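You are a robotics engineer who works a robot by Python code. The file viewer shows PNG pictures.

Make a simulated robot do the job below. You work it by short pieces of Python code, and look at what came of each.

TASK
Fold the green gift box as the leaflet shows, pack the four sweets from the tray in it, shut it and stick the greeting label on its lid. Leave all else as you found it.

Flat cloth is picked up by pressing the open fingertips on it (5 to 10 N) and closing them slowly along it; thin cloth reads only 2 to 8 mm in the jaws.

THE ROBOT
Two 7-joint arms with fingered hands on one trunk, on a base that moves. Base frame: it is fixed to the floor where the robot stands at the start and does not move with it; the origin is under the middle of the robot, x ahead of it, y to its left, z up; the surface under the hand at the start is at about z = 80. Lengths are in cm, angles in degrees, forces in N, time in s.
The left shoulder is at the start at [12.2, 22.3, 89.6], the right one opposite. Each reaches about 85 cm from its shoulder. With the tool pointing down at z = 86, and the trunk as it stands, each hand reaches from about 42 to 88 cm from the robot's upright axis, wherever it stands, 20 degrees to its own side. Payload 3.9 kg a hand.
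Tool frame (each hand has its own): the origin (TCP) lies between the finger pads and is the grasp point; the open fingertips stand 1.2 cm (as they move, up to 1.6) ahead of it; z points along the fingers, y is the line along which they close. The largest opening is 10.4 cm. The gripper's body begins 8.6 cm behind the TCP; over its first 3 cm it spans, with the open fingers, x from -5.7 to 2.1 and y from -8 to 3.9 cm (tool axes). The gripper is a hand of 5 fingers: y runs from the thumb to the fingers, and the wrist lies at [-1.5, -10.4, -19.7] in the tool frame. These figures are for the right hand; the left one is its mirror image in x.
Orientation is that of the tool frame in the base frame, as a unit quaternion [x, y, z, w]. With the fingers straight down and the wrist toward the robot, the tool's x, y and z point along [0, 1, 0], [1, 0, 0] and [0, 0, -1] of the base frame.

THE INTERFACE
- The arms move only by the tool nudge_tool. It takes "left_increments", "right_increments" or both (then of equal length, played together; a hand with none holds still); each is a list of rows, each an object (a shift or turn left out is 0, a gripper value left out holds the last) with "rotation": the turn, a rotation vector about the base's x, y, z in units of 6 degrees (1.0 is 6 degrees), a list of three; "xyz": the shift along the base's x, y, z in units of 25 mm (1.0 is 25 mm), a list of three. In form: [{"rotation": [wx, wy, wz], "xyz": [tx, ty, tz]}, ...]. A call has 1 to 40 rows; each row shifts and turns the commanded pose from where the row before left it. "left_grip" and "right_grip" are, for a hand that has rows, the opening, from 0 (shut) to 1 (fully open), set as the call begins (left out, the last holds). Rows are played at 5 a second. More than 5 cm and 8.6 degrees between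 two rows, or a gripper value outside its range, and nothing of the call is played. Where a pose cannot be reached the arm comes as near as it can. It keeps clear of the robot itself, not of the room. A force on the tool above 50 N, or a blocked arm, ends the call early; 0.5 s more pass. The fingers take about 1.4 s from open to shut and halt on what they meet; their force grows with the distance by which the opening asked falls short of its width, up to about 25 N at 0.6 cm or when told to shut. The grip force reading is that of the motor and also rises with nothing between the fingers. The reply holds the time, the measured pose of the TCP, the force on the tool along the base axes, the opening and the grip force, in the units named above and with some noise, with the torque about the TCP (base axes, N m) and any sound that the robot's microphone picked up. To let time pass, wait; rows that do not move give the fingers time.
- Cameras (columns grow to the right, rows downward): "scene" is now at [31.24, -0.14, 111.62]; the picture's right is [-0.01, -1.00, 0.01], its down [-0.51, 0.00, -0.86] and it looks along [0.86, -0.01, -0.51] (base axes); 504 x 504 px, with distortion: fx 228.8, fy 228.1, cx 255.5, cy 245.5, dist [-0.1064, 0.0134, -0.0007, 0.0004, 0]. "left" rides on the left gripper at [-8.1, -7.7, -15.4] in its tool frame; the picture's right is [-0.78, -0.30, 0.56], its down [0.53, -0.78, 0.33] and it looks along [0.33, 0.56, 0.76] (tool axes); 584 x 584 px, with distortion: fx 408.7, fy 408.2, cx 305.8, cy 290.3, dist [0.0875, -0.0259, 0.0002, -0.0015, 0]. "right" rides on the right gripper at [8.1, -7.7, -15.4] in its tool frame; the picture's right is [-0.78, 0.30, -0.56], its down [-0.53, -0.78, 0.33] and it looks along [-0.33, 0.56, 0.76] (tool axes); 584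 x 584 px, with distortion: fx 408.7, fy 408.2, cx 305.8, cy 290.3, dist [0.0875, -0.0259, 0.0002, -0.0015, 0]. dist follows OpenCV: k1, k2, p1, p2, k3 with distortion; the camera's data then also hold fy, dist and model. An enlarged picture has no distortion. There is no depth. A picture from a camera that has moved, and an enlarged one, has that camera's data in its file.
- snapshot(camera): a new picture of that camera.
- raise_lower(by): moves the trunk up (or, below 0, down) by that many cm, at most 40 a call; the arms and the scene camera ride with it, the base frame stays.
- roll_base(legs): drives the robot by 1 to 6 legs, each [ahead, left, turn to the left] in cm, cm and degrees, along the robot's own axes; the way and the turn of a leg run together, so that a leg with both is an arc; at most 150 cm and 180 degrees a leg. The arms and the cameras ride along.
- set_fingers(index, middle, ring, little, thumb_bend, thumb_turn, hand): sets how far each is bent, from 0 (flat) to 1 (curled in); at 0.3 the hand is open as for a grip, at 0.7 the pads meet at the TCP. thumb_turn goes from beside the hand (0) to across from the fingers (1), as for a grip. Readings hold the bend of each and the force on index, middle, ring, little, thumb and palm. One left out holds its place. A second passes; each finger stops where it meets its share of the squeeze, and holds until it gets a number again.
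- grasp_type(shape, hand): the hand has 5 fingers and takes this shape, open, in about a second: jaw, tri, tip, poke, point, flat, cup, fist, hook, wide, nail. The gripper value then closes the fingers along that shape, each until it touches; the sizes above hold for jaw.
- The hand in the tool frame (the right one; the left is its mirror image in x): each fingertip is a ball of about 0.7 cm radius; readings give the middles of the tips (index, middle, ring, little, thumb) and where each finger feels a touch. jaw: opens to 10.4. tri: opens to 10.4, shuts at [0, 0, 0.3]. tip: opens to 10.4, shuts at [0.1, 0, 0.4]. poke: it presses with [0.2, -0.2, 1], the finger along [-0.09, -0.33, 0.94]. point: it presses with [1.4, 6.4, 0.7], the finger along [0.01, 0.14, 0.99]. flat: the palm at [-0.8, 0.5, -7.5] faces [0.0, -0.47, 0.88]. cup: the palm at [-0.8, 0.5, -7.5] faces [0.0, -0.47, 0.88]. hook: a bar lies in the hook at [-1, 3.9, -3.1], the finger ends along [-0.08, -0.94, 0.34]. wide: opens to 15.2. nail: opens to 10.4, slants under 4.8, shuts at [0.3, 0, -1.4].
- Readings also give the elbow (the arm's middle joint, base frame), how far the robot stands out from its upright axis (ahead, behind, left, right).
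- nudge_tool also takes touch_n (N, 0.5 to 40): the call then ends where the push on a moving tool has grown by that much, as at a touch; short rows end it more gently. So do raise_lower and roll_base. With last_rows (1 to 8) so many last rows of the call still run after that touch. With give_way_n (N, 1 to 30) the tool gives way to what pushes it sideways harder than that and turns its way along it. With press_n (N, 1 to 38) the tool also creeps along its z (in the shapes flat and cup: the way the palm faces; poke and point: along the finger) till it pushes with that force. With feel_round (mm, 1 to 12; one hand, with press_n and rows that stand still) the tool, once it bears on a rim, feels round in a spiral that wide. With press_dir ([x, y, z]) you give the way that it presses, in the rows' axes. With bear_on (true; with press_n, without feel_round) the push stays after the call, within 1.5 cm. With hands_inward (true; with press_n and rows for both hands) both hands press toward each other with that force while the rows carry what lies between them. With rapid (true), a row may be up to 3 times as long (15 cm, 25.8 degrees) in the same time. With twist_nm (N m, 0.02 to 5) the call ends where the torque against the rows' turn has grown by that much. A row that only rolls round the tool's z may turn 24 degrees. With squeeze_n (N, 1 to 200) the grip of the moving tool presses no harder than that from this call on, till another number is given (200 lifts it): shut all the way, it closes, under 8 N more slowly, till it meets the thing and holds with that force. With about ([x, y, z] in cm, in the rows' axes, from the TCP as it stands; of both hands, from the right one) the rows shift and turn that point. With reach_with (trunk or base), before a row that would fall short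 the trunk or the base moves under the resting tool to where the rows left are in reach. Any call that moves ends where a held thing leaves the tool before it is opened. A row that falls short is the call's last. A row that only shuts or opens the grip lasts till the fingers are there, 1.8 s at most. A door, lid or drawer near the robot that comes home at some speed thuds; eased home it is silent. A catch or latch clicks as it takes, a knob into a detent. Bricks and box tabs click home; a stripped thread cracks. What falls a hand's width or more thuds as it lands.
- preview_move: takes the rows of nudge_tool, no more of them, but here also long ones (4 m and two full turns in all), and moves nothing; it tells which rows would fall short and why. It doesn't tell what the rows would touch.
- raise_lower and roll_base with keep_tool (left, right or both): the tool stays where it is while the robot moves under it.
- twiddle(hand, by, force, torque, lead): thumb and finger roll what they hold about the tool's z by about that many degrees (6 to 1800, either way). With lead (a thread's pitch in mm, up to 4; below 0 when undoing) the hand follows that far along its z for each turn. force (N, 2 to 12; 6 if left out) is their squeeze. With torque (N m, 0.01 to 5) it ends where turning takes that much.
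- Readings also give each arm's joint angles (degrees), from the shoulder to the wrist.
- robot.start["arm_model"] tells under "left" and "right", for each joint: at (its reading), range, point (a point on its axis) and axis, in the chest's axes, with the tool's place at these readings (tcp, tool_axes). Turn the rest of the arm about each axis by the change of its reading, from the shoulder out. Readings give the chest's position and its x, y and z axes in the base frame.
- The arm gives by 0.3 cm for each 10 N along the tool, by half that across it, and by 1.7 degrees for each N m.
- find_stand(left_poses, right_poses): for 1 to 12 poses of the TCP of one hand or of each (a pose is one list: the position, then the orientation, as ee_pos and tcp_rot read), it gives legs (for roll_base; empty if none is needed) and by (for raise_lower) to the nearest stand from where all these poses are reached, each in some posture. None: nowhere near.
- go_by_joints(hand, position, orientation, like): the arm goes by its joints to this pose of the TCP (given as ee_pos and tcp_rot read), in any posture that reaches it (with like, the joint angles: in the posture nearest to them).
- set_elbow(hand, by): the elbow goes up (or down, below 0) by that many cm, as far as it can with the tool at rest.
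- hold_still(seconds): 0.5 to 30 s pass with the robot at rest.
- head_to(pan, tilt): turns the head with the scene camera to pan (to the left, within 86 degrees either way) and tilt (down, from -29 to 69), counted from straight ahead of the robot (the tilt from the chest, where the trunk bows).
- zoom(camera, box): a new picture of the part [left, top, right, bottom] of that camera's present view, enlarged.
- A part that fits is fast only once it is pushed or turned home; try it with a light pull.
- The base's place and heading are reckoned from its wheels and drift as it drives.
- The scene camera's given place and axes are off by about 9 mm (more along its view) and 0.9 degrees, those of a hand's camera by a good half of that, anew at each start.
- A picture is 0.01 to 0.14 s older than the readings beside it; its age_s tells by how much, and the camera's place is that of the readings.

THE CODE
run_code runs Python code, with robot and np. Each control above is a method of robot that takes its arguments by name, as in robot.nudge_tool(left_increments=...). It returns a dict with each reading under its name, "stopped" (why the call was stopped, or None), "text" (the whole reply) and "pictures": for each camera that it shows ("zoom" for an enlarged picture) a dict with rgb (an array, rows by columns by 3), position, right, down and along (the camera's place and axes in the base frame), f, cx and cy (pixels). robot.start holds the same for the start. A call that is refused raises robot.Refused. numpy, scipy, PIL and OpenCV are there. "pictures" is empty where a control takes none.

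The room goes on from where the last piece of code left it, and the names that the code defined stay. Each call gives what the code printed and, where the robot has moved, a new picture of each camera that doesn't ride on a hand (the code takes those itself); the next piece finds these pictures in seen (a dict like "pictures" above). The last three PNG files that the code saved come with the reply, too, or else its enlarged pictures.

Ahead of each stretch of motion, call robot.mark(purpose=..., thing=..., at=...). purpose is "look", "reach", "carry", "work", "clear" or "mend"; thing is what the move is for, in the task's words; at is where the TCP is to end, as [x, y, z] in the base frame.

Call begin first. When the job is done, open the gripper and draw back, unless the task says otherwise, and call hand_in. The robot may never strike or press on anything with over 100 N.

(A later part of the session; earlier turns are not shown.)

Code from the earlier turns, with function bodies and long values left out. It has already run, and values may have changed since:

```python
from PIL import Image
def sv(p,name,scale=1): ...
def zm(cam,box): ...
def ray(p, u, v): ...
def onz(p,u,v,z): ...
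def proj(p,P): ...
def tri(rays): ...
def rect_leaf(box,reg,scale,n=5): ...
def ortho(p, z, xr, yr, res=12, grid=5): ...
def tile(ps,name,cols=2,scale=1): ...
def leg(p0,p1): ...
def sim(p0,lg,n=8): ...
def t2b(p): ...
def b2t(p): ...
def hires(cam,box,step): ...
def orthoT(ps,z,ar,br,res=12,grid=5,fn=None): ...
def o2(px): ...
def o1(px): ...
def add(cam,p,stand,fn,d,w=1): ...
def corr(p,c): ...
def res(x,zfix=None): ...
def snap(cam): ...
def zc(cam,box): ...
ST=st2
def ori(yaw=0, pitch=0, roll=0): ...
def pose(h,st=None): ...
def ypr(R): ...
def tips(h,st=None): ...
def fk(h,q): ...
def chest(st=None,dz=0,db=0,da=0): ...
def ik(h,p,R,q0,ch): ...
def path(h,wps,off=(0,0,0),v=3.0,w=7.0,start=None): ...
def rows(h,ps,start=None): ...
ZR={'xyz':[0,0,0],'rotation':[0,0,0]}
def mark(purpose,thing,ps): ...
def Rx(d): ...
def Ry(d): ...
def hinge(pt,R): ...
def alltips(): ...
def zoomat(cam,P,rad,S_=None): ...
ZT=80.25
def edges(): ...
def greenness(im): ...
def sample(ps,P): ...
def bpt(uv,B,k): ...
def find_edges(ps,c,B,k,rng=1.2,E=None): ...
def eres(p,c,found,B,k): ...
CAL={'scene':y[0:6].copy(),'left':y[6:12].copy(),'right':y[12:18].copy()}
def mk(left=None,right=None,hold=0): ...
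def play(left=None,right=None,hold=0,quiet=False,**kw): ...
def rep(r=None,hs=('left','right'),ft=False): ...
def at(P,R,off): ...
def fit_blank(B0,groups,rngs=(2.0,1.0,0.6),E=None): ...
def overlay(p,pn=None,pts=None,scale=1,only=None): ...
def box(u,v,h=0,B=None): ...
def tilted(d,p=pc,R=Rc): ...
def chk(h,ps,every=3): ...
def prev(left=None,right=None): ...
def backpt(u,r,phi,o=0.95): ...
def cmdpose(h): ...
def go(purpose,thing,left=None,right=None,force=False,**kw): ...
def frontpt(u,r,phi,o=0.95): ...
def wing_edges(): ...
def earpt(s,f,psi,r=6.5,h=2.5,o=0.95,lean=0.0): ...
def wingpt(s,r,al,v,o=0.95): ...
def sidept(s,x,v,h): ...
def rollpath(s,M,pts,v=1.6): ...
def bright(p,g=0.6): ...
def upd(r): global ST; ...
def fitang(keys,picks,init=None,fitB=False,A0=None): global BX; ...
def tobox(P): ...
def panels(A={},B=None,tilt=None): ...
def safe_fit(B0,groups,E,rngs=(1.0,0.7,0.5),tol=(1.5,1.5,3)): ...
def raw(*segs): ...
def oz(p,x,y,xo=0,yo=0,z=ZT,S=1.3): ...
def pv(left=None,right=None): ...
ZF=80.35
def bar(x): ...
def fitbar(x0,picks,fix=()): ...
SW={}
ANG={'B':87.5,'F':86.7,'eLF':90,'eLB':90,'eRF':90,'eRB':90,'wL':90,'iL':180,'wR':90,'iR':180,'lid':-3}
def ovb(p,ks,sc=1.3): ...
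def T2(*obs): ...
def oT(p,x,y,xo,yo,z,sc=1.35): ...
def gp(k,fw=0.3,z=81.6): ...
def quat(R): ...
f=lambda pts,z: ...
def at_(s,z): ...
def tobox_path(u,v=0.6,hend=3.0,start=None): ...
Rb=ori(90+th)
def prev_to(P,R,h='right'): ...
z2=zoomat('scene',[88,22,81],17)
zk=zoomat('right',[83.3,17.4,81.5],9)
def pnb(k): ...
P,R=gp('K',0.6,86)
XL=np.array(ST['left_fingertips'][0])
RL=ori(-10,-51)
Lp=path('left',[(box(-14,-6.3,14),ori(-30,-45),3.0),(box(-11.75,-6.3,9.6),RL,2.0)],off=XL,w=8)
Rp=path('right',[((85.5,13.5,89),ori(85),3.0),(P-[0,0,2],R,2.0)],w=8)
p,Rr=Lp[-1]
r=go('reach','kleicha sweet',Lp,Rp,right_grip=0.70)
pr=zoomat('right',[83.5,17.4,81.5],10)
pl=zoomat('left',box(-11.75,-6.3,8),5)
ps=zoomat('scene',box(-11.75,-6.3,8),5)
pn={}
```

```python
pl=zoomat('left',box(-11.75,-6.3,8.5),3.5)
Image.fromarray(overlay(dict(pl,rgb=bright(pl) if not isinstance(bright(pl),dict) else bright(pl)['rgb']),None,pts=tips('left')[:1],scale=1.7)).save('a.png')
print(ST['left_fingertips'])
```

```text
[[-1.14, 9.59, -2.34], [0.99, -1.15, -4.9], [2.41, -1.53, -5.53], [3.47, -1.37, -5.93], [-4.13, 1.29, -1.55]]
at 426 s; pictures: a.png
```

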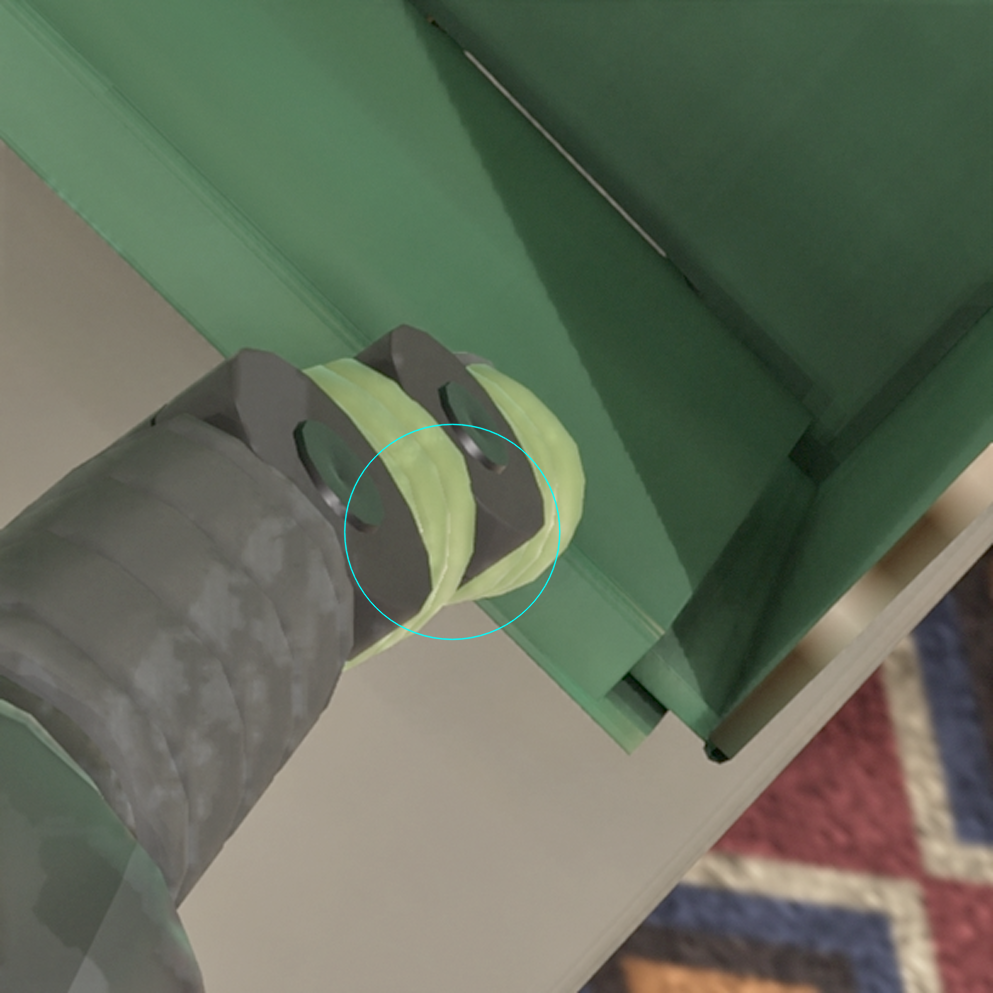

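```python
def ob(p,x,y,h,sc): return tobox(np.r_[oT(p,x,y,0,0,ZT+h,sc),ZT+h]).round(2)
print('inner',ob(pl,200,190,7.9,1.7),ob(pl,665,635,7.9,1.7),'outer',ob(pl,200,332,7.7,1.7),ob(pl,630,752,7.7,1.7),'tip',ob(pl,480,470,9.4,1.7),ob(pl,480,470,10,1.7))
print('slot',ob(pl,468,55,0,1.7),ob(pl,665,255,0,1.7))
ps=zoomat('scene',box(-11.75,-6.3,8.5),5)
Image.fromarray(overlay(bright(ps),None,pts=tips('left')[[0,4]],scale=1.9)).save('a.png')
print(b2t(pl['position']),CAL)
```

```text
inner [-11.85  -3.47   7.9 ] [-11.81  -7.73   7.9 ] outer [-12.65  -4.02   7.7 ] [-12.69  -8.13   7.7 ] tip [-11.44  -6.14   9.4 ] [-11.26  -6.19  10.  ]
slot [-11.61  -3.1    0.  ] [-11.63  -5.5    0.  ]
[ 40.08   3.36 110.74] {'scene': array([ 0.19,  0.31,  2.48,  0.21, -0.62, -0.29]), 'left': array([-0.19, -0.55,  0.51,  0.01,  0.11, -0.25]), 'right': array([ 0.13,  0.9 ,  0.2 , -0.44,  0.3 ,  0.25])}
at 426 s; pictures: a.png
```

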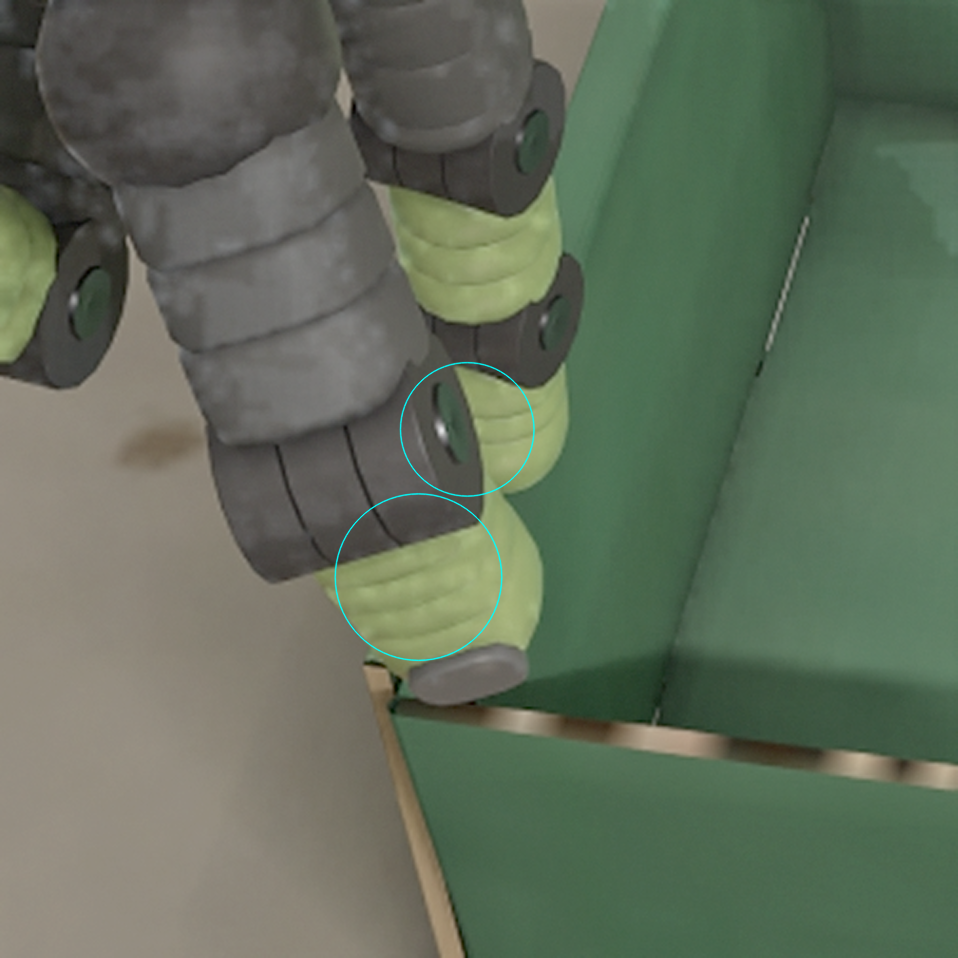

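```python
mark('work','left double wall of the gift box',pose('left')[0]+[-0.45,0,-1.5])
r=upd(robot.nudge_tool(left_increments=raw(((-0.45,0.02,-0.3),1),((0,0,-1.2),4)),touch_n=3)); rep(r,['left']); print(tobox(tips('left')[0]),r.get('left_touch'))
r=upd(robot.nudge_tool(left_increments=raw(((0,-0.6,0),5))+[ZR]*4,press_n=30,press_dir=[0,0,-1],bear_on=True)); rep(r,['left']); print(tobox(tips('left')[0]),r.get('left_touch'),r['left_bend'])
pl=zoomat('left',box(-11.75,-6.3,8.5),3.5)
sv(bright(pl),'a.png',1.6)
```

```text
t 427.7 stopped: stopped in row 5 (left hand): the force on the tool changed by as much as was asked; the commanded pose now lies on the row's line, as far along as the tool got
  left p [30.32 -2.59 94.77] ypr [-10.1 -50.8  -0. ] F [ 0.6 -1.4  2.8] w 7.45 ff [2.4, 0.1, 0.1, 0.1, 0.0, 0.1] q [ 116.   39.  -97.  103.  116. -100.   55.]
[-12.22  -5.99   8.49] [[-1.11, 10.43, -2.4], None, None, None, None]
   SOUND>> heard: click, click
t 430.1 stopped: None
  left p [30.43 -3.19 93.98] ypr [ -9.7 -46.9  -0.2] F [-4.7 -5.8 29.5] w 7.5 ff [29.0, 0.0, 0.0, 0.0, 0.1, 0.1] q [116.  40. -96. 107. 113. -97.  57.]
   ['heard: click, click']
[-12.13  -6.2    8.32] [[-0.88, 10.44, -2.62], None, None, None, None] [0.0, 0.95, 0.95, 0.95, 0.86, 0.67]
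at 430 s; pictures: scene, a.png
```

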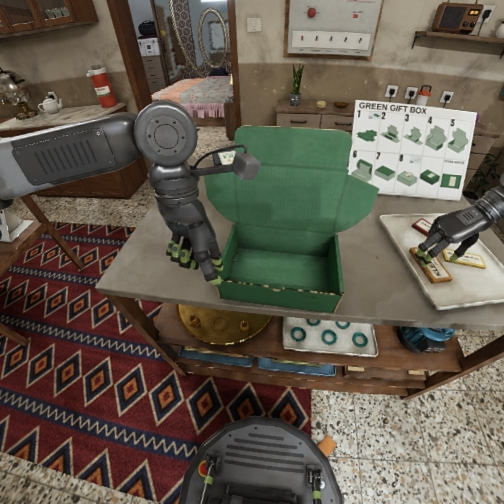

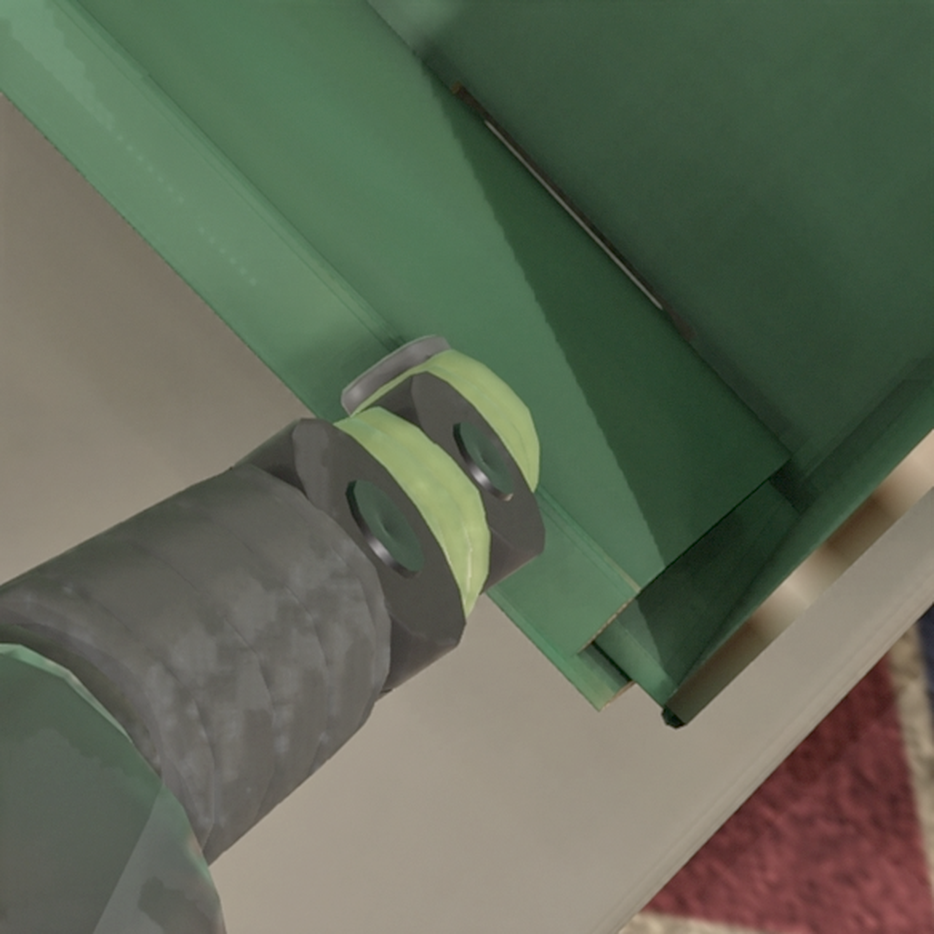

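```python
p,R=pose('right'); print(p)
tgt=np.array([83.25,16.75,81.3])
mark('reach','kleicha sweet',tgt)
r=upd(robot.nudge_tool(right_increments=raw(((tgt[0]-p[0],tgt[1]-p[1],82.3-p[2]),2),((0,0,-1.1),5)),touch_n=2.5)); rep(r)
print(tips('right').round(2),r.get('right_touch'))
pr=zoomat('right',[83.5,17.4,81.5],8)
Image.fromarray(overlay(pr,None,pts=tips('right'),scale=1.6)).save('a.png')
```

```text
[83.5  16.57 83.69]
t 432.2 stopped: stopped in row 7 (right hand): the force on the tool changed by as much as was asked; the commanded pose now lies on the row's line, as far along as the tool got
  left p [30.44 -3.17 93.98] ypr [ -9.5 -46.6  -0.3] F [-4.5 -7.6 29.5] w 7.5 ff [29.9, 0.0, 0.0, 0.0, 0.0, 0.1] q [116.  41. -96. 107. 113. -97.  57.]
  right p [83.31 16.76 81.64] ypr [100.9  -0.3  -0. ] F [-0.7  0.5  0.2] w 7.55 ff [0.1, 0.9, 0.1, 0.0, 0.0, 0.0] q [  78.   40.  -44.   42.   92. -107. -100.]
[[79.16 15.16 81.16]
 [78.85 16.88 81.19]
 [83.56 19.34 87.06]
 [83.39 20.58 87.71]
 [87.67 17.58 81.38]] [None, [-1.19, 4.4, 1.14], None, None, None]
at 432 s; pictures: scene, a.png
```

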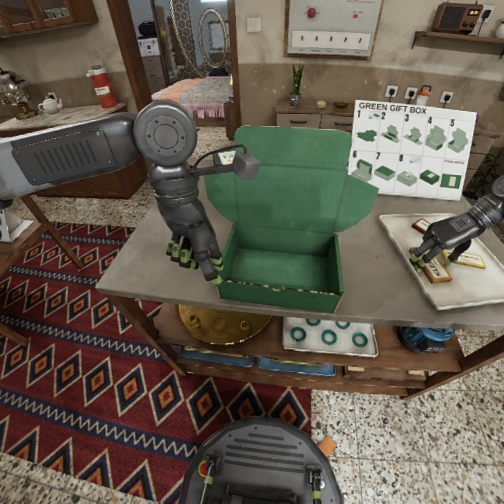

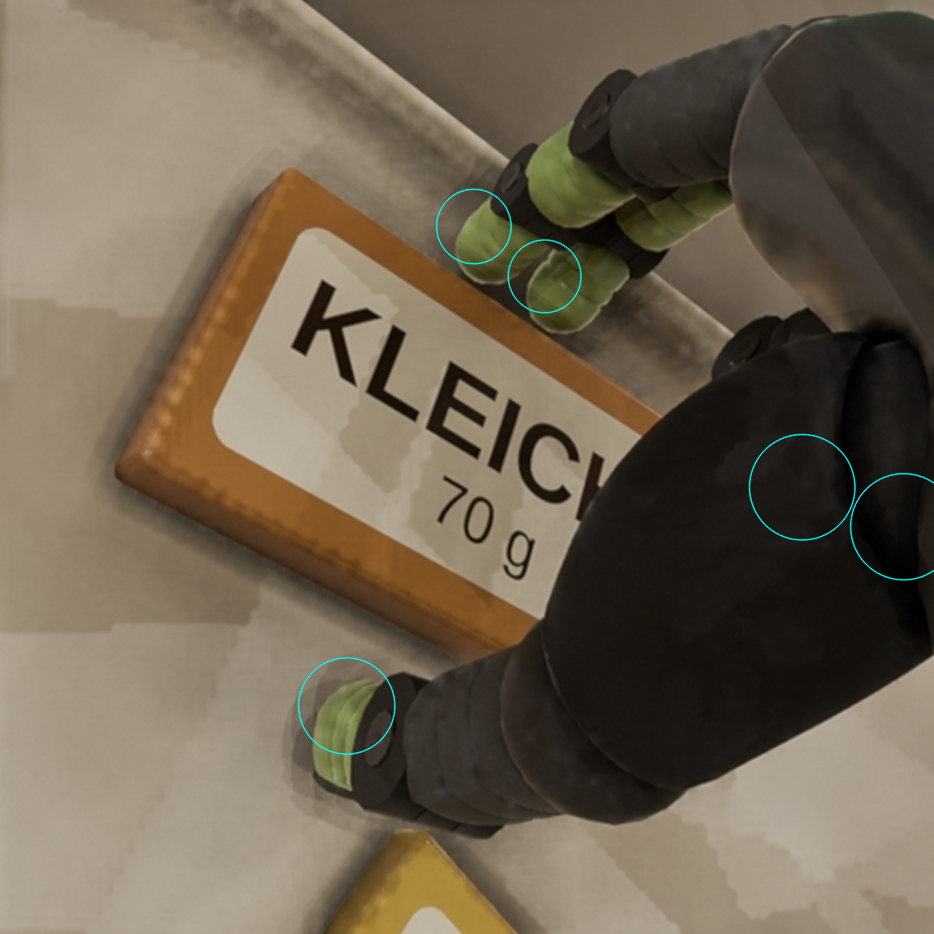

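```python
r=upd(robot.nudge_tool(right_increments=[ZR]*4,right_grip=0.0,squeeze_n=12,press_n=3)); rep(r,['right']); print(r['right_fingertips'],r.get('right_touch'))
mark('carry','kleicha sweet',pose('right')[0]+[0,0,2.5])
r=upd(robot.nudge_tool(right_increments=raw(((0,0,0.8),1),((0,0,2.0),2)))); rep(r); print(r['right_fingertips'],r.get('right_touch'))
pr=zoomat('right',pose('right')[0],8); ps=zoomat('scene',pose('right')[0],9)
tile([pr,ps],'a.png',2,1.3)
```

```text
t 435.2 stopped: None
  right p [83.29 16.78 81.61] ypr [100.9  -0.2   0.1] F [-1.1 -0.8  3.5] w 4.96 ff [8.1, 6.0, 0.0, 0.0, 11.1, 0.0] q [  78.   40.  -44.   41.   92. -107. -100.]
[[0.86, 3.0, 0.38], [-0.75, 3.03, 0.34], [-2.51, -0.55, -6.5], [-3.62, -0.69, -6.98], [0.05, -3.6, 0.31]] [[1.01, 2.79, 0.63], [-0.77, 2.65, 0.41], None, None, [0.11, -3.01, 0.27]]
t 436.4 stopped: None
  left p [30.35 -2.88 93.94] ypr [ -9.4 -46.4  -0.2] F [-3.2 -2.7 29.6] w 7.41 ff [29.3, 0.0, 0.0, 0.0, 0.1, 0.0] q [116.  41. -96. 107. 113. -96.  57.]
  right p [83.46 16.83 84.17] ypr [100.7  -0.3  -0.2] F [-0.4 -0.4 -1.3] w 4.95 ff [5.8, 5.9, 0.0, 0.1, 11.7, 0.1] q [  80.   41.  -43.   43.   92. -110.  -97.]
[[0.78, 2.95, 0.39], [-0.75, 3.03, 0.34], [-2.43, -0.31, -6.52], [-3.64, -0.59, -6.97], [0.05, -3.6, 0.31]] [[0.82, 2.51, 0.37], [-0.78, 2.5, 0.4], None, None, [0.08, -3.15, 0.27]]
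at 436 s; pictures: scene, a.png
```

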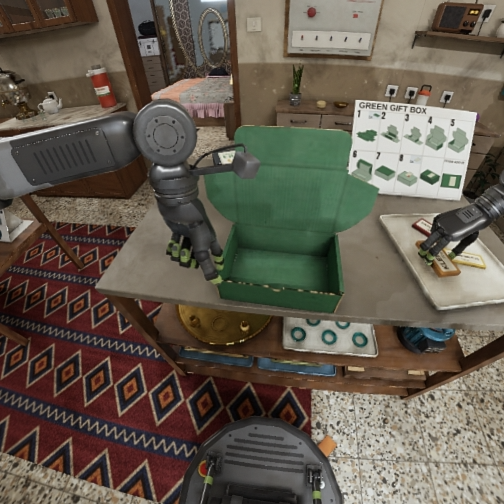

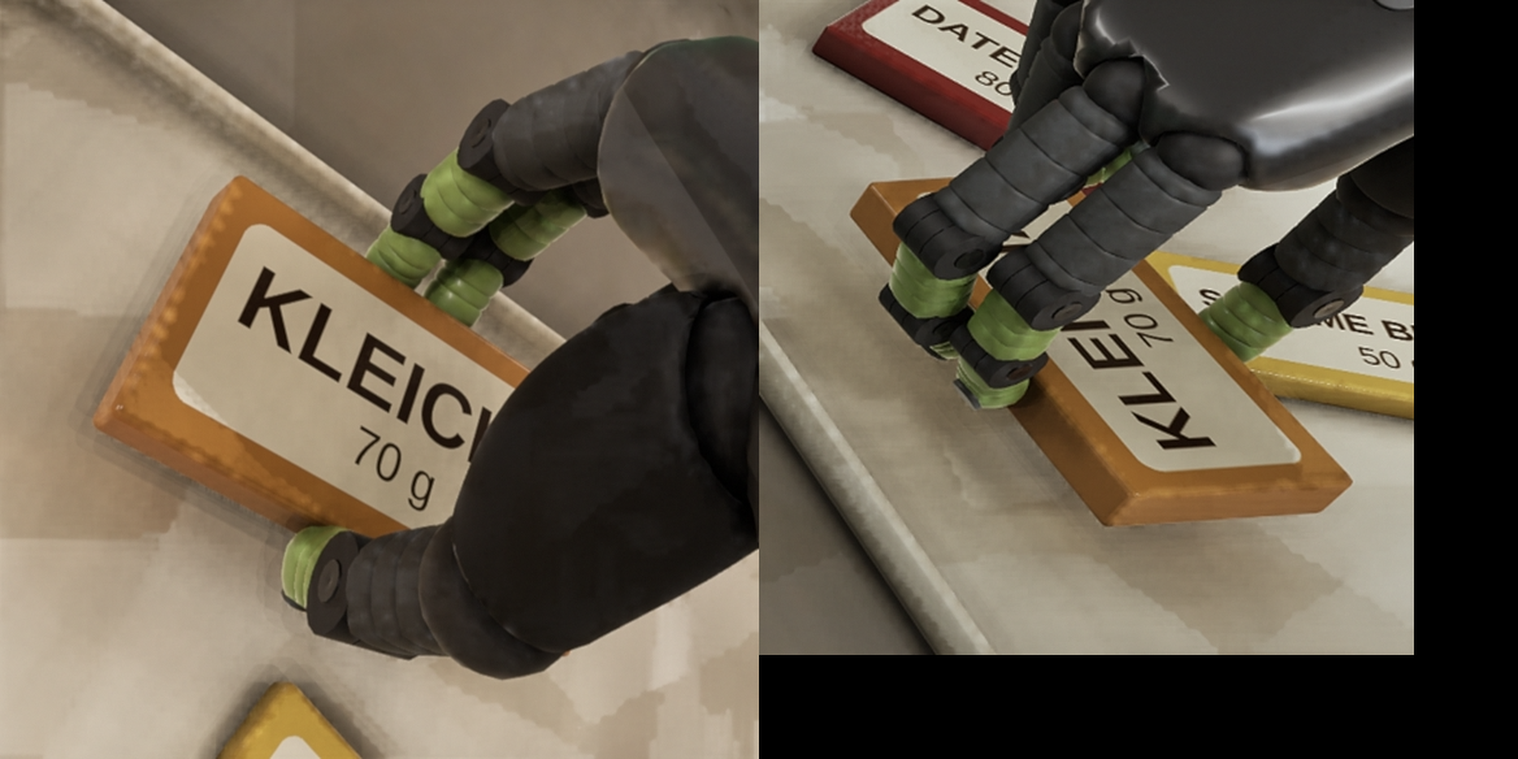

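```python
u=4.2
Rp=path('right',[((79.5,13.5,89.3),ori(96),3.0),((71,11,92),ori(91),3.6),(box(u+7,0.2,11.6),Rb,3.6),(box(u+0.8,0.6,10.3),Rb,3.2),(box(u,0.6,7),Rb,2.6),(box(u,0.6,2.4),Rb,2.0)],w=8)
pv(None,Rp); chk('right',Rp); print(len(Rp))
```

```text
['every row is in reach']
   0 [  84.   47.  -58.   52.  107. -103.  -90.] 0.0 elb [ 91. -11. 101.] wr [ 92.  19. 106.]
   3 [ 87.  54. -64.  73. 115. -95. -72.] 0.0 elb [ 93. -14. 102.] wr [ 87.  15. 110.]
   6 [ 90.  53. -66.  87. 114. -85. -54.] 0.0 elb [ 93. -13. 103.] wr [ 79.  12. 112.]
   9 [ 91.  45. -69.  92. 110. -78. -41.] 0.0 elb [ 90. -10. 103.] wr [ 70.  12. 112.]
   12 [ 92.  33. -72.  90. 104. -73. -32.] 0.0 elb [ 84.  -6. 103.] wr [ 61.  12. 110.]
   15 [ 87.  33. -74.  91. 101. -68. -34.] 0.0 elb [ 84.  -6. 101.] wr [ 60.  12. 105.]
   17 [ 84.  33. -75.  90.  99. -66. -35.] 0.0 elb [84. -6. 99.] wr [ 60.  12. 102.]
18
at 436 s; pictures: scene
```

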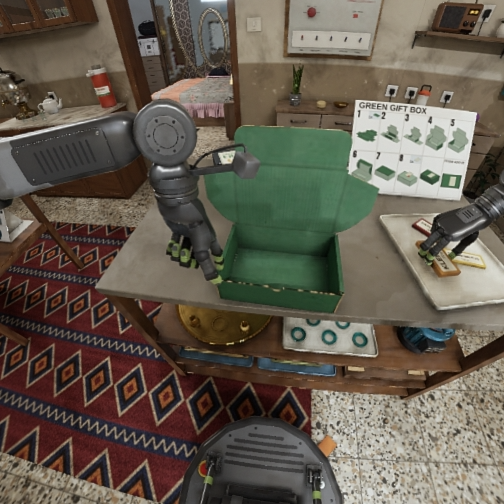

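```python
r=go('carry','kleicha sweet',None,Rp); print(r.get('right_touch'))
if not r['stopped']:
    mark('carry','kleicha sweet',box(u,0.6,1.1))
    r=upd(robot.nudge_tool(right_increments=raw(((0,0,-1.6),5)),touch_n=2.5)); rep(r); print(tobox(pose('right')[0]),r.get('right_touch'))
pr=snap('right'); ps=zoomat('scene',box(0,0,5),16)
tile([pr,ps],'a.png',2,1.3)
```

```text
t 441.2 stopped: None
  right p [49.76 11.25 82.69] ypr [87.6  0.   0.3] F [-0.9  0.2 -0.9] w 4.88 ff [5.8, 5.9, 0.0, 0.0, 11.8, 0.1] q [ 70.  27. -54.  90.  86. -80. -35.]
[[0.91, 2.58, 0.44], [-0.88, 2.45, 0.52], None, None, [0.1, -3.01, 0.3]]
t 442.9 stopped: stopped in row 5 (right hand): the force on the tool changed by as much as was asked; the commanded pose now lies on the row's line, as far along as the tool got
  left p [30.36 -2.92 93.9 ] ypr [ -9.7 -46.1  -0.4] F [-2.4 -4.4 31.3] w 7.45 ff [30.8, 0.0, 0.0, 0.0, 0.0, 0.0] q [116.  41. -96. 107. 113. -96.  57.]
  right p [49.81 10.92 81.49] ypr [87.6  0.   0.3] F [-0.4 -1.1  0.4] w 4.88 ff [6.2, 5.9, 0.1, 0.0, 11.4, 0.0] q [ 69.  28. -54.  90.  85. -79. -36.]
[4.38 0.47 1.24] [[0.93, 2.65, 0.49], [-0.88, 2.54, 0.37], None, None, [-0.04, -3.15, 0.27]]
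at 443 s; pictures: scene, a.png
```

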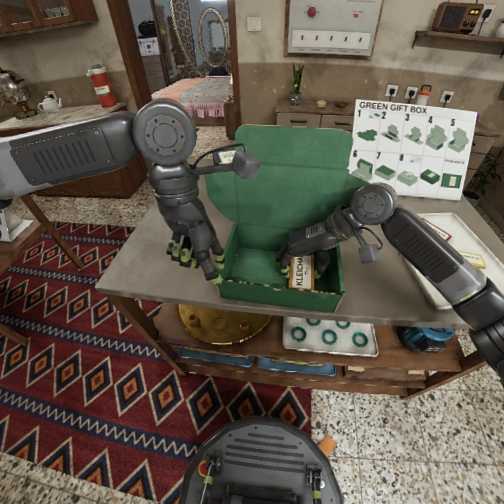

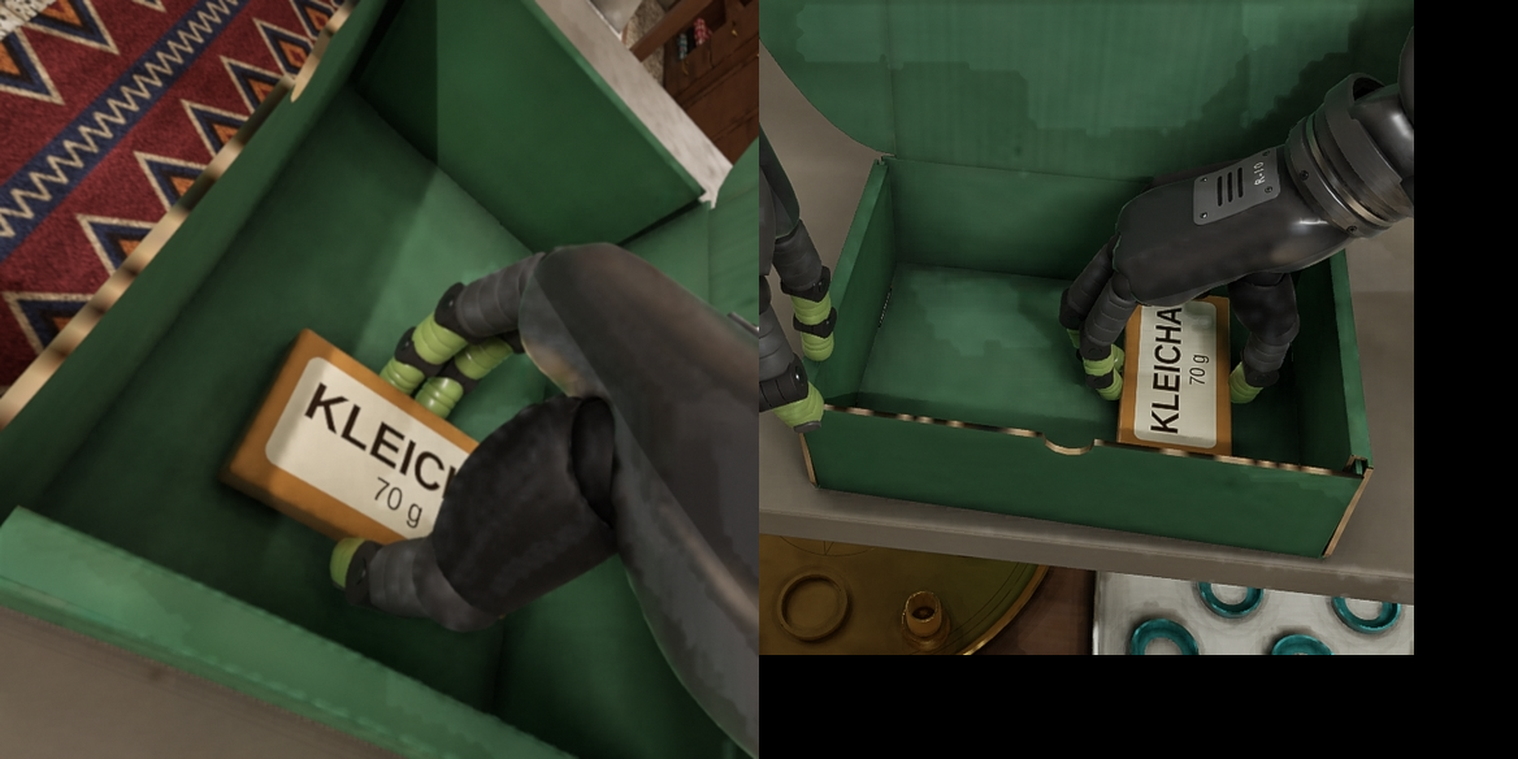

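```python
mark('clear','kleicha sweet',box(u,0.6,3))
r=upd(robot.nudge_tool(right_increments=raw(((0,0,0.15),1))+[ZR],right_grip=0.66)); rep(r,['right'])
P,R=gp('S',0.0,83.6)
Rp=path('right',[(box(u,0.5,5),Rb,2.0),(box(u+0.8,0.4,10),Rb,3.0),(box(u+8,0.2,11.3),ori(80),3.6),((72,11,91.5),ori(55),3.8),((88,17.5,88.5),ori(8),3.6),(P+[-0.4,-0.2,1.8],R,3.0),(P,R,1.8)],w=8.2)
pv(None,Rp); chk('right',Rp); print(len(Rp))
```

```text
t 443.9 stopped: None
  right p [49.8  10.88 81.52] ypr [87.6  0.1  0.1] F [-0.2 -1.2  0.3] w 6.6 ff [0.0, 0.0, 0.1, 0.0, 0.0, 0.0] q [ 69.  28. -54.  90.  85. -79. -36.]
['every row is in reach']
   0 [ 72.  28. -56.  91.  88. -79. -34.] 0.0 elb [82. -7. 94.] wr [ 60.  12. 103.]
   3 [ 81.  29. -57.  91.  94. -83. -31.] 0.0 elb [82. -6. 98.] wr [ 61.  12. 110.]
   6 [ 82.  41. -56.  97.  98. -81. -28.] 0.0 elb [88. -9. 99.] wr [ 68.  10. 111.]
   9 [ 79.  58. -54. 101.  97. -77. -21.] 0.0 elb [ 95. -16. 100.] wr [ 78.   7. 111.]
   12 [ 77.  67. -54.  98.  91. -71. -11.] 0.0 elb [ 97. -20. 101.] wr [ 85.   6. 110.]
   15 [ 77.  69. -56.  92.  80. -67.   4.] 0.0 elb [ 98. -22. 102.] wr [ 90.   7. 109.]
   18 [ 76.  68. -58.  83.  69. -65.  19.] 0.0 elb [ 97. -21. 101.] wr [ 93.   9. 106.]
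   21 [ 74.  66. -59.  78.  65. -62.  23.] 0.0 elb [ 97. -20. 100.] wr [ 94.  10. 103.]
22
at 444 s; pictures: scene
```

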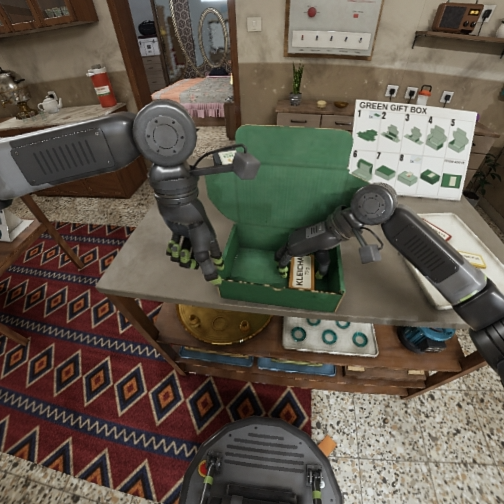

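```python
r=go('reach','sesame sweet',None,Rp); print(r['right_fingertips'],r['right_gripper_width'])
pr=zoomat('right',[94.45,20.15,81.5],9); ps=zoomat('scene',[94.45,20.15,81.5],9)
pn={}
for k in 'SD': pn.update(pnb(k))
Image.fromarray(overlay(pr,pn,pts=tips('right'),scale=1.6)).save('a.png')
Image.fromarray(overlay(ps,pn,pts=tips('right'),scale=1.6)).save('b.png'); rep(r,['left'])
```

```text
t 448.7 stopped: None
  right p [94.49 20.22 83.77] ypr [-10.5  -0.1   0.2] F [-0.4  0.6  0.7] w 6.93 ff [0.0, 0.0, 0.0, 0.0, 0.0, 0.0] q [ 62.  62. -41.  79.  59. -68.  20.]
[[0.85, 4.08, 0.42], [-0.87, 4.16, 0.4], [-2.47, -0.72, -5.49], [-3.67, -0.87, -6.21], [-0.01, -4.26, 0.32]] 6.93
t 448.7 stopped: None
  left p [30.55 -2.82 93.99] ypr [ -9.4 -46.1  -0.4] F [-2.8 -1.3 28.9] w 7.36 ff [28.7, 0.1, 0.1, 0.1, 0.0, 0.0] q [116.  41. -96. 107. 113. -96.  57.]
at 449 s; pictures: scene, a.png, b.png
```

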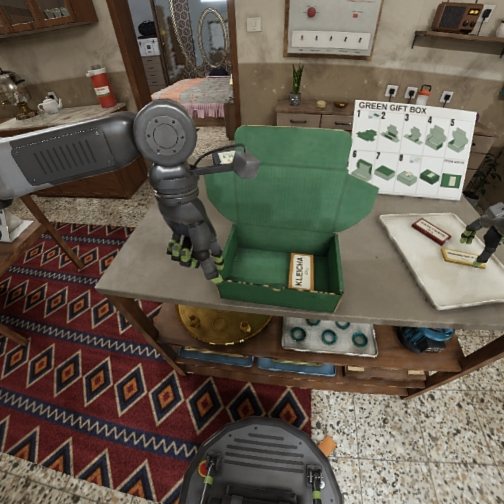

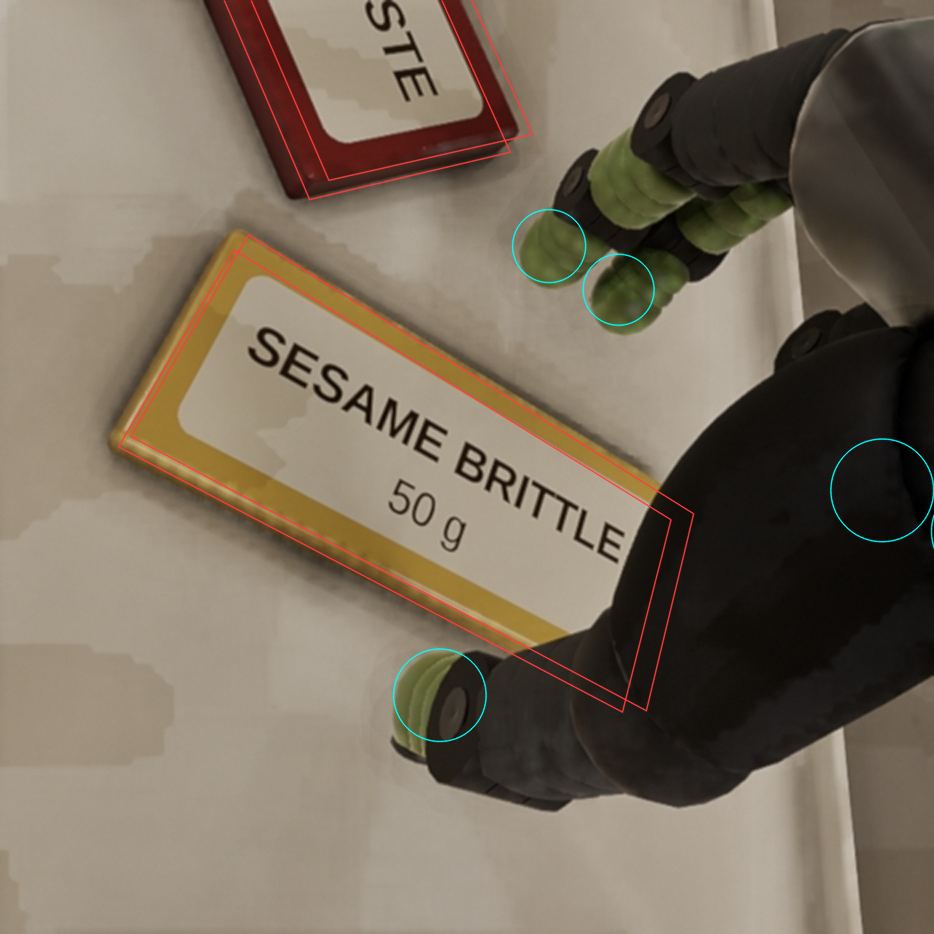

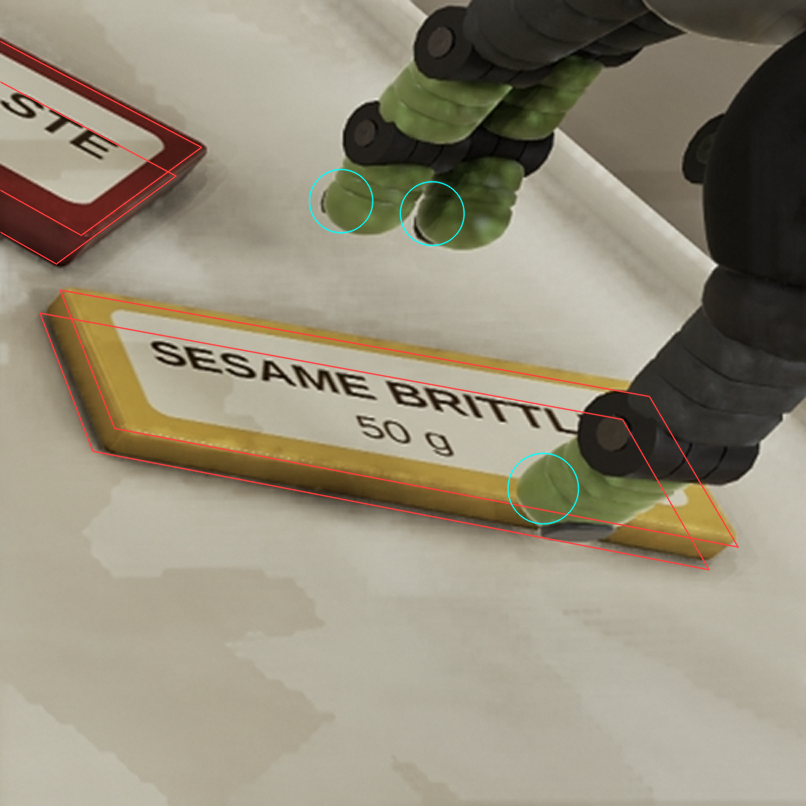

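```python
p,R=pose('right')
tgt=np.array([94.2,20.25,81.4])
mark('reach','sesame sweet',tgt)
r=upd(robot.nudge_tool(right_increments=raw(((tgt[0]-p[0],tgt[1]-p[1],82.2-p[2]),2),((0,0,-1.1),5)),touch_n=3.5)); rep(r,['right']); print(r.get('right_touch'))
if r['stopped'] and pose('right')[0][2]<81.8:
    r=upd(robot.nudge_tool(right_increments=[ZR]*4,right_grip=0.0,squeeze_n=10,press_n=4)); rep(r,['right']); print(r['right_fingertips'],r.get('right_touch'))
    mark('carry','sesame sweet',pose('right')[0]+[0,0,2.5])
    r=upd(robot.nudge_tool(right_increments=raw(((0,0,0.8),1),((0,0,1.8),2)))); rep(r,['right']); print(r['right_fingertips'],r.get('right_touch'))
pr=zoomat('right',pose('right')[0],8); ps=zoomat('scene',pose('right')[0],9)
tile([pr,ps],'a.png',2,1.3)
```

```text
t 451.1 stopped: stopped in row 7 (right hand): the force on the tool changed by as much as was asked; the commanded pose now lies on the row's line, as far along as the tool got
  right p [94.06 20.14 81.62] ypr [-10.5   0.1   0.1] F [0.1 0.1 1.1] w 6.91 ff [0.0, 1.2, 0.1, 0.1, 0.0, 0.0] q [ 60.  62. -41.  79.  58. -65.  20.]
[None, [-1.21, 4.08, 1.21], None, None, None]
t 453.4 stopped: None
  right p [94.13 20.22 81.58] ypr [-10.4   0.1   0.2] F [-0.3 -0.9  3.1] w 3.93 ff [9.7, 4.0, 0.0, 0.0, 11.5, 0.0] q [ 60.  62. -41.  79.  58. -65.  20.]
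[[0.89, 2.42, 0.39], [-0.91, 2.54, 0.26], [-2.53, -0.68, -6.25], [-3.58, -0.62, -6.81], [-0.05, -3.08, 0.31]] [[0.88, 2.22, 0.71], [-0.81, 1.93, 0.39], None, None, [0.07, -2.61, 0.39]]
t 454.6 stopped: None
  right p [94.07 20.27 83.88] ypr [-10.5  -0.1   0.2] F [-0.   0.8 -1.1] w 3.91 ff [5.1, 4.7, 0.1, 0.0, 9.7, 0.0] q [ 62.  62. -40.  79.  58. -68.  20.]
[[0.84, 2.47, 0.39], [-0.91, 2.54, 0.26], [-2.53, -0.52, -6.57], [-3.7, -0.61, -7.13], [0.09, -3.03, 0.31]] [[0.84, 1.99, 0.46], [-0.94, 2.03, 0.43], None, None, [0.02, -2.41, 0.32]]
at 455 s; pictures: scene, a.png
```

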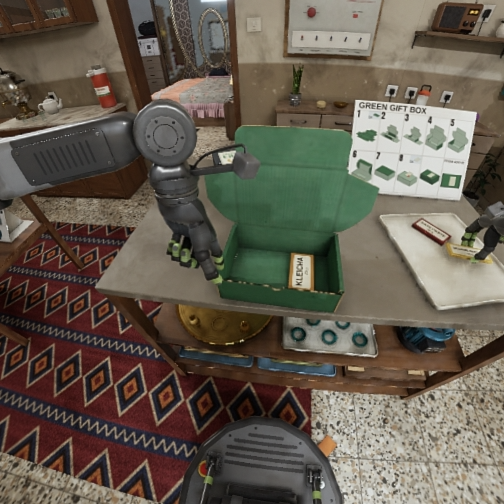

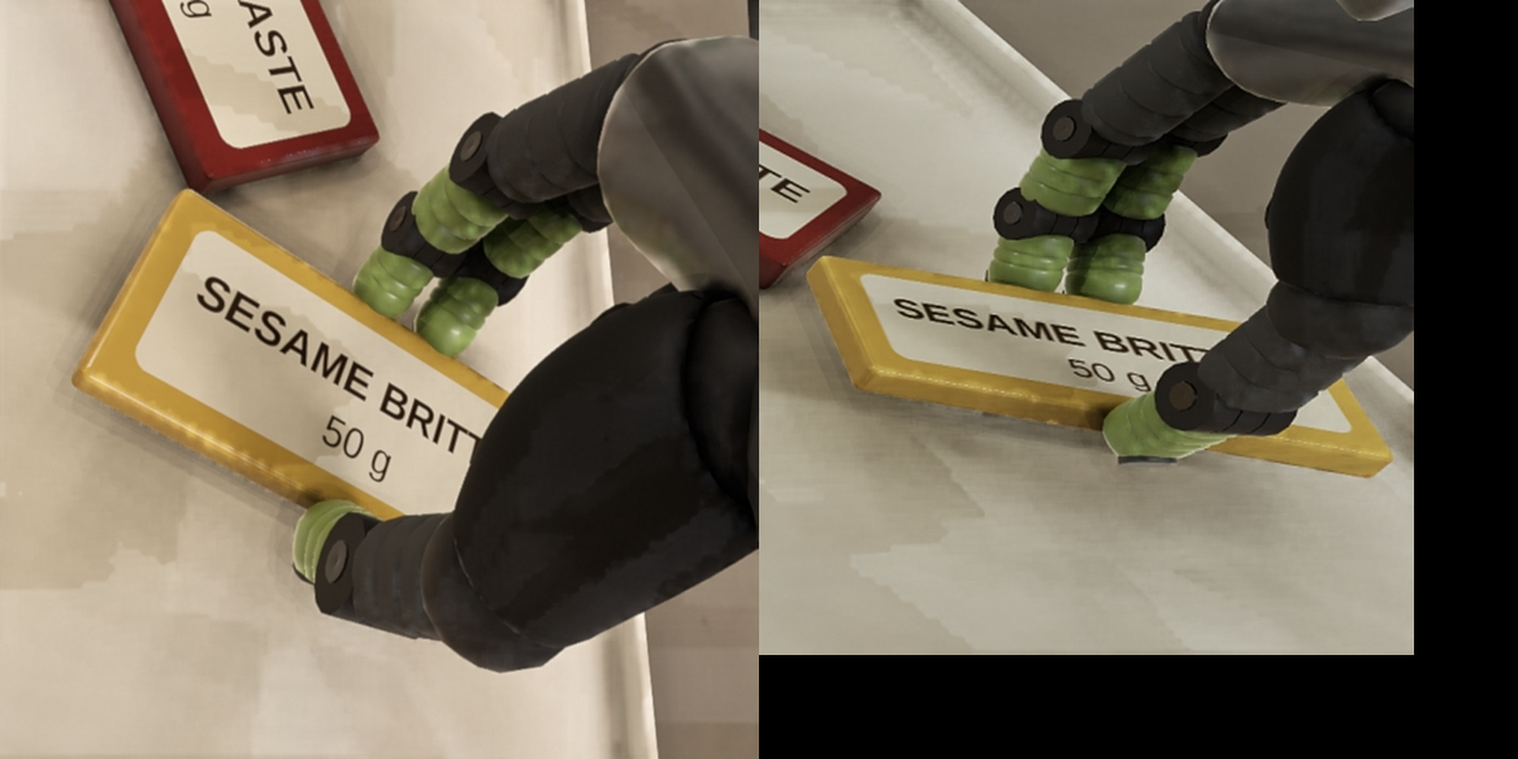

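```python
u=4.35
Rp=path('right',[((93,19.5,86),ori(-5),2.0),((87,17,89),ori(14),3.0),((72,11.5,91.6),ori(60),3.4),(box(u+8,0.4,11.3),ori(83),3.4),(box(u+0.8,0.8,10.2),Rb,3.0),(box(u,0.9,7),Rb,2.4),(box(u,0.9,3.6),Rb,1.8)],w=7.5)
r=go('carry','sesame sweet',None,Rp); print(r.get('right_touch'))
if not r['stopped']:
    mark('carry','sesame sweet',box(u,0.9,2.5))
    r=upd(robot.nudge_tool(right_increments=raw(((0,0,-1.5),5)),touch_n=2.5)); rep(r); print(tobox(pose('right')[0]),r.get('right_touch'))
pr=snap('right'); ps=zoomat('scene',box(0,0,5),16)
tile([pr,ps],'a.png',2,1.3)
```

```text
t 459.9 stopped: None
  right p [49.79 11.38 83.83] ypr [87.4  0.1 -0.1] F [ 0.4  0.4 -0.3] w 3.94 ff [5.0, 4.7, 0.1, 0.1, 9.7, 0.1] q [ 71.  27. -53.  90.  86. -82. -34.]
[[0.9, 1.93, 0.39], [-0.88, 1.97, 0.38], None, None, [0.0, -2.48, 0.22]]
t 461.5 stopped: stopped in row 5 (right hand): the force on the tool changed by as much as was asked; the commanded pose now lies on the row's line, as far along as the tool got
  left p [30.37 -3.16 93.83] ypr [ -9.9 -46.7  -0.6] F [-4.3 -7.3 29.8] w 7.64 ff [29.5, 0.0, 0.0, 0.0, 0.0, 0.1] q [116.  41. -96. 107. 113. -96.  56.]
  right p [49.84 11.41 82.73] ypr [87.4  0.1 -0.1] F [-0.4 -0.5  1.1] w 3.97 ff [5.4, 5.4, 0.1, 0.0, 10.3, 0.0] q [ 70.  27. -53.  90.  85. -81. -35.]
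[4.39 0.96 2.48] [[0.89, 1.99, 0.45], [-0.87, 2.01, 0.44], None, None, [-0.09, -2.53, 0.34]]
at 462 s; pictures: scene, a.png
```

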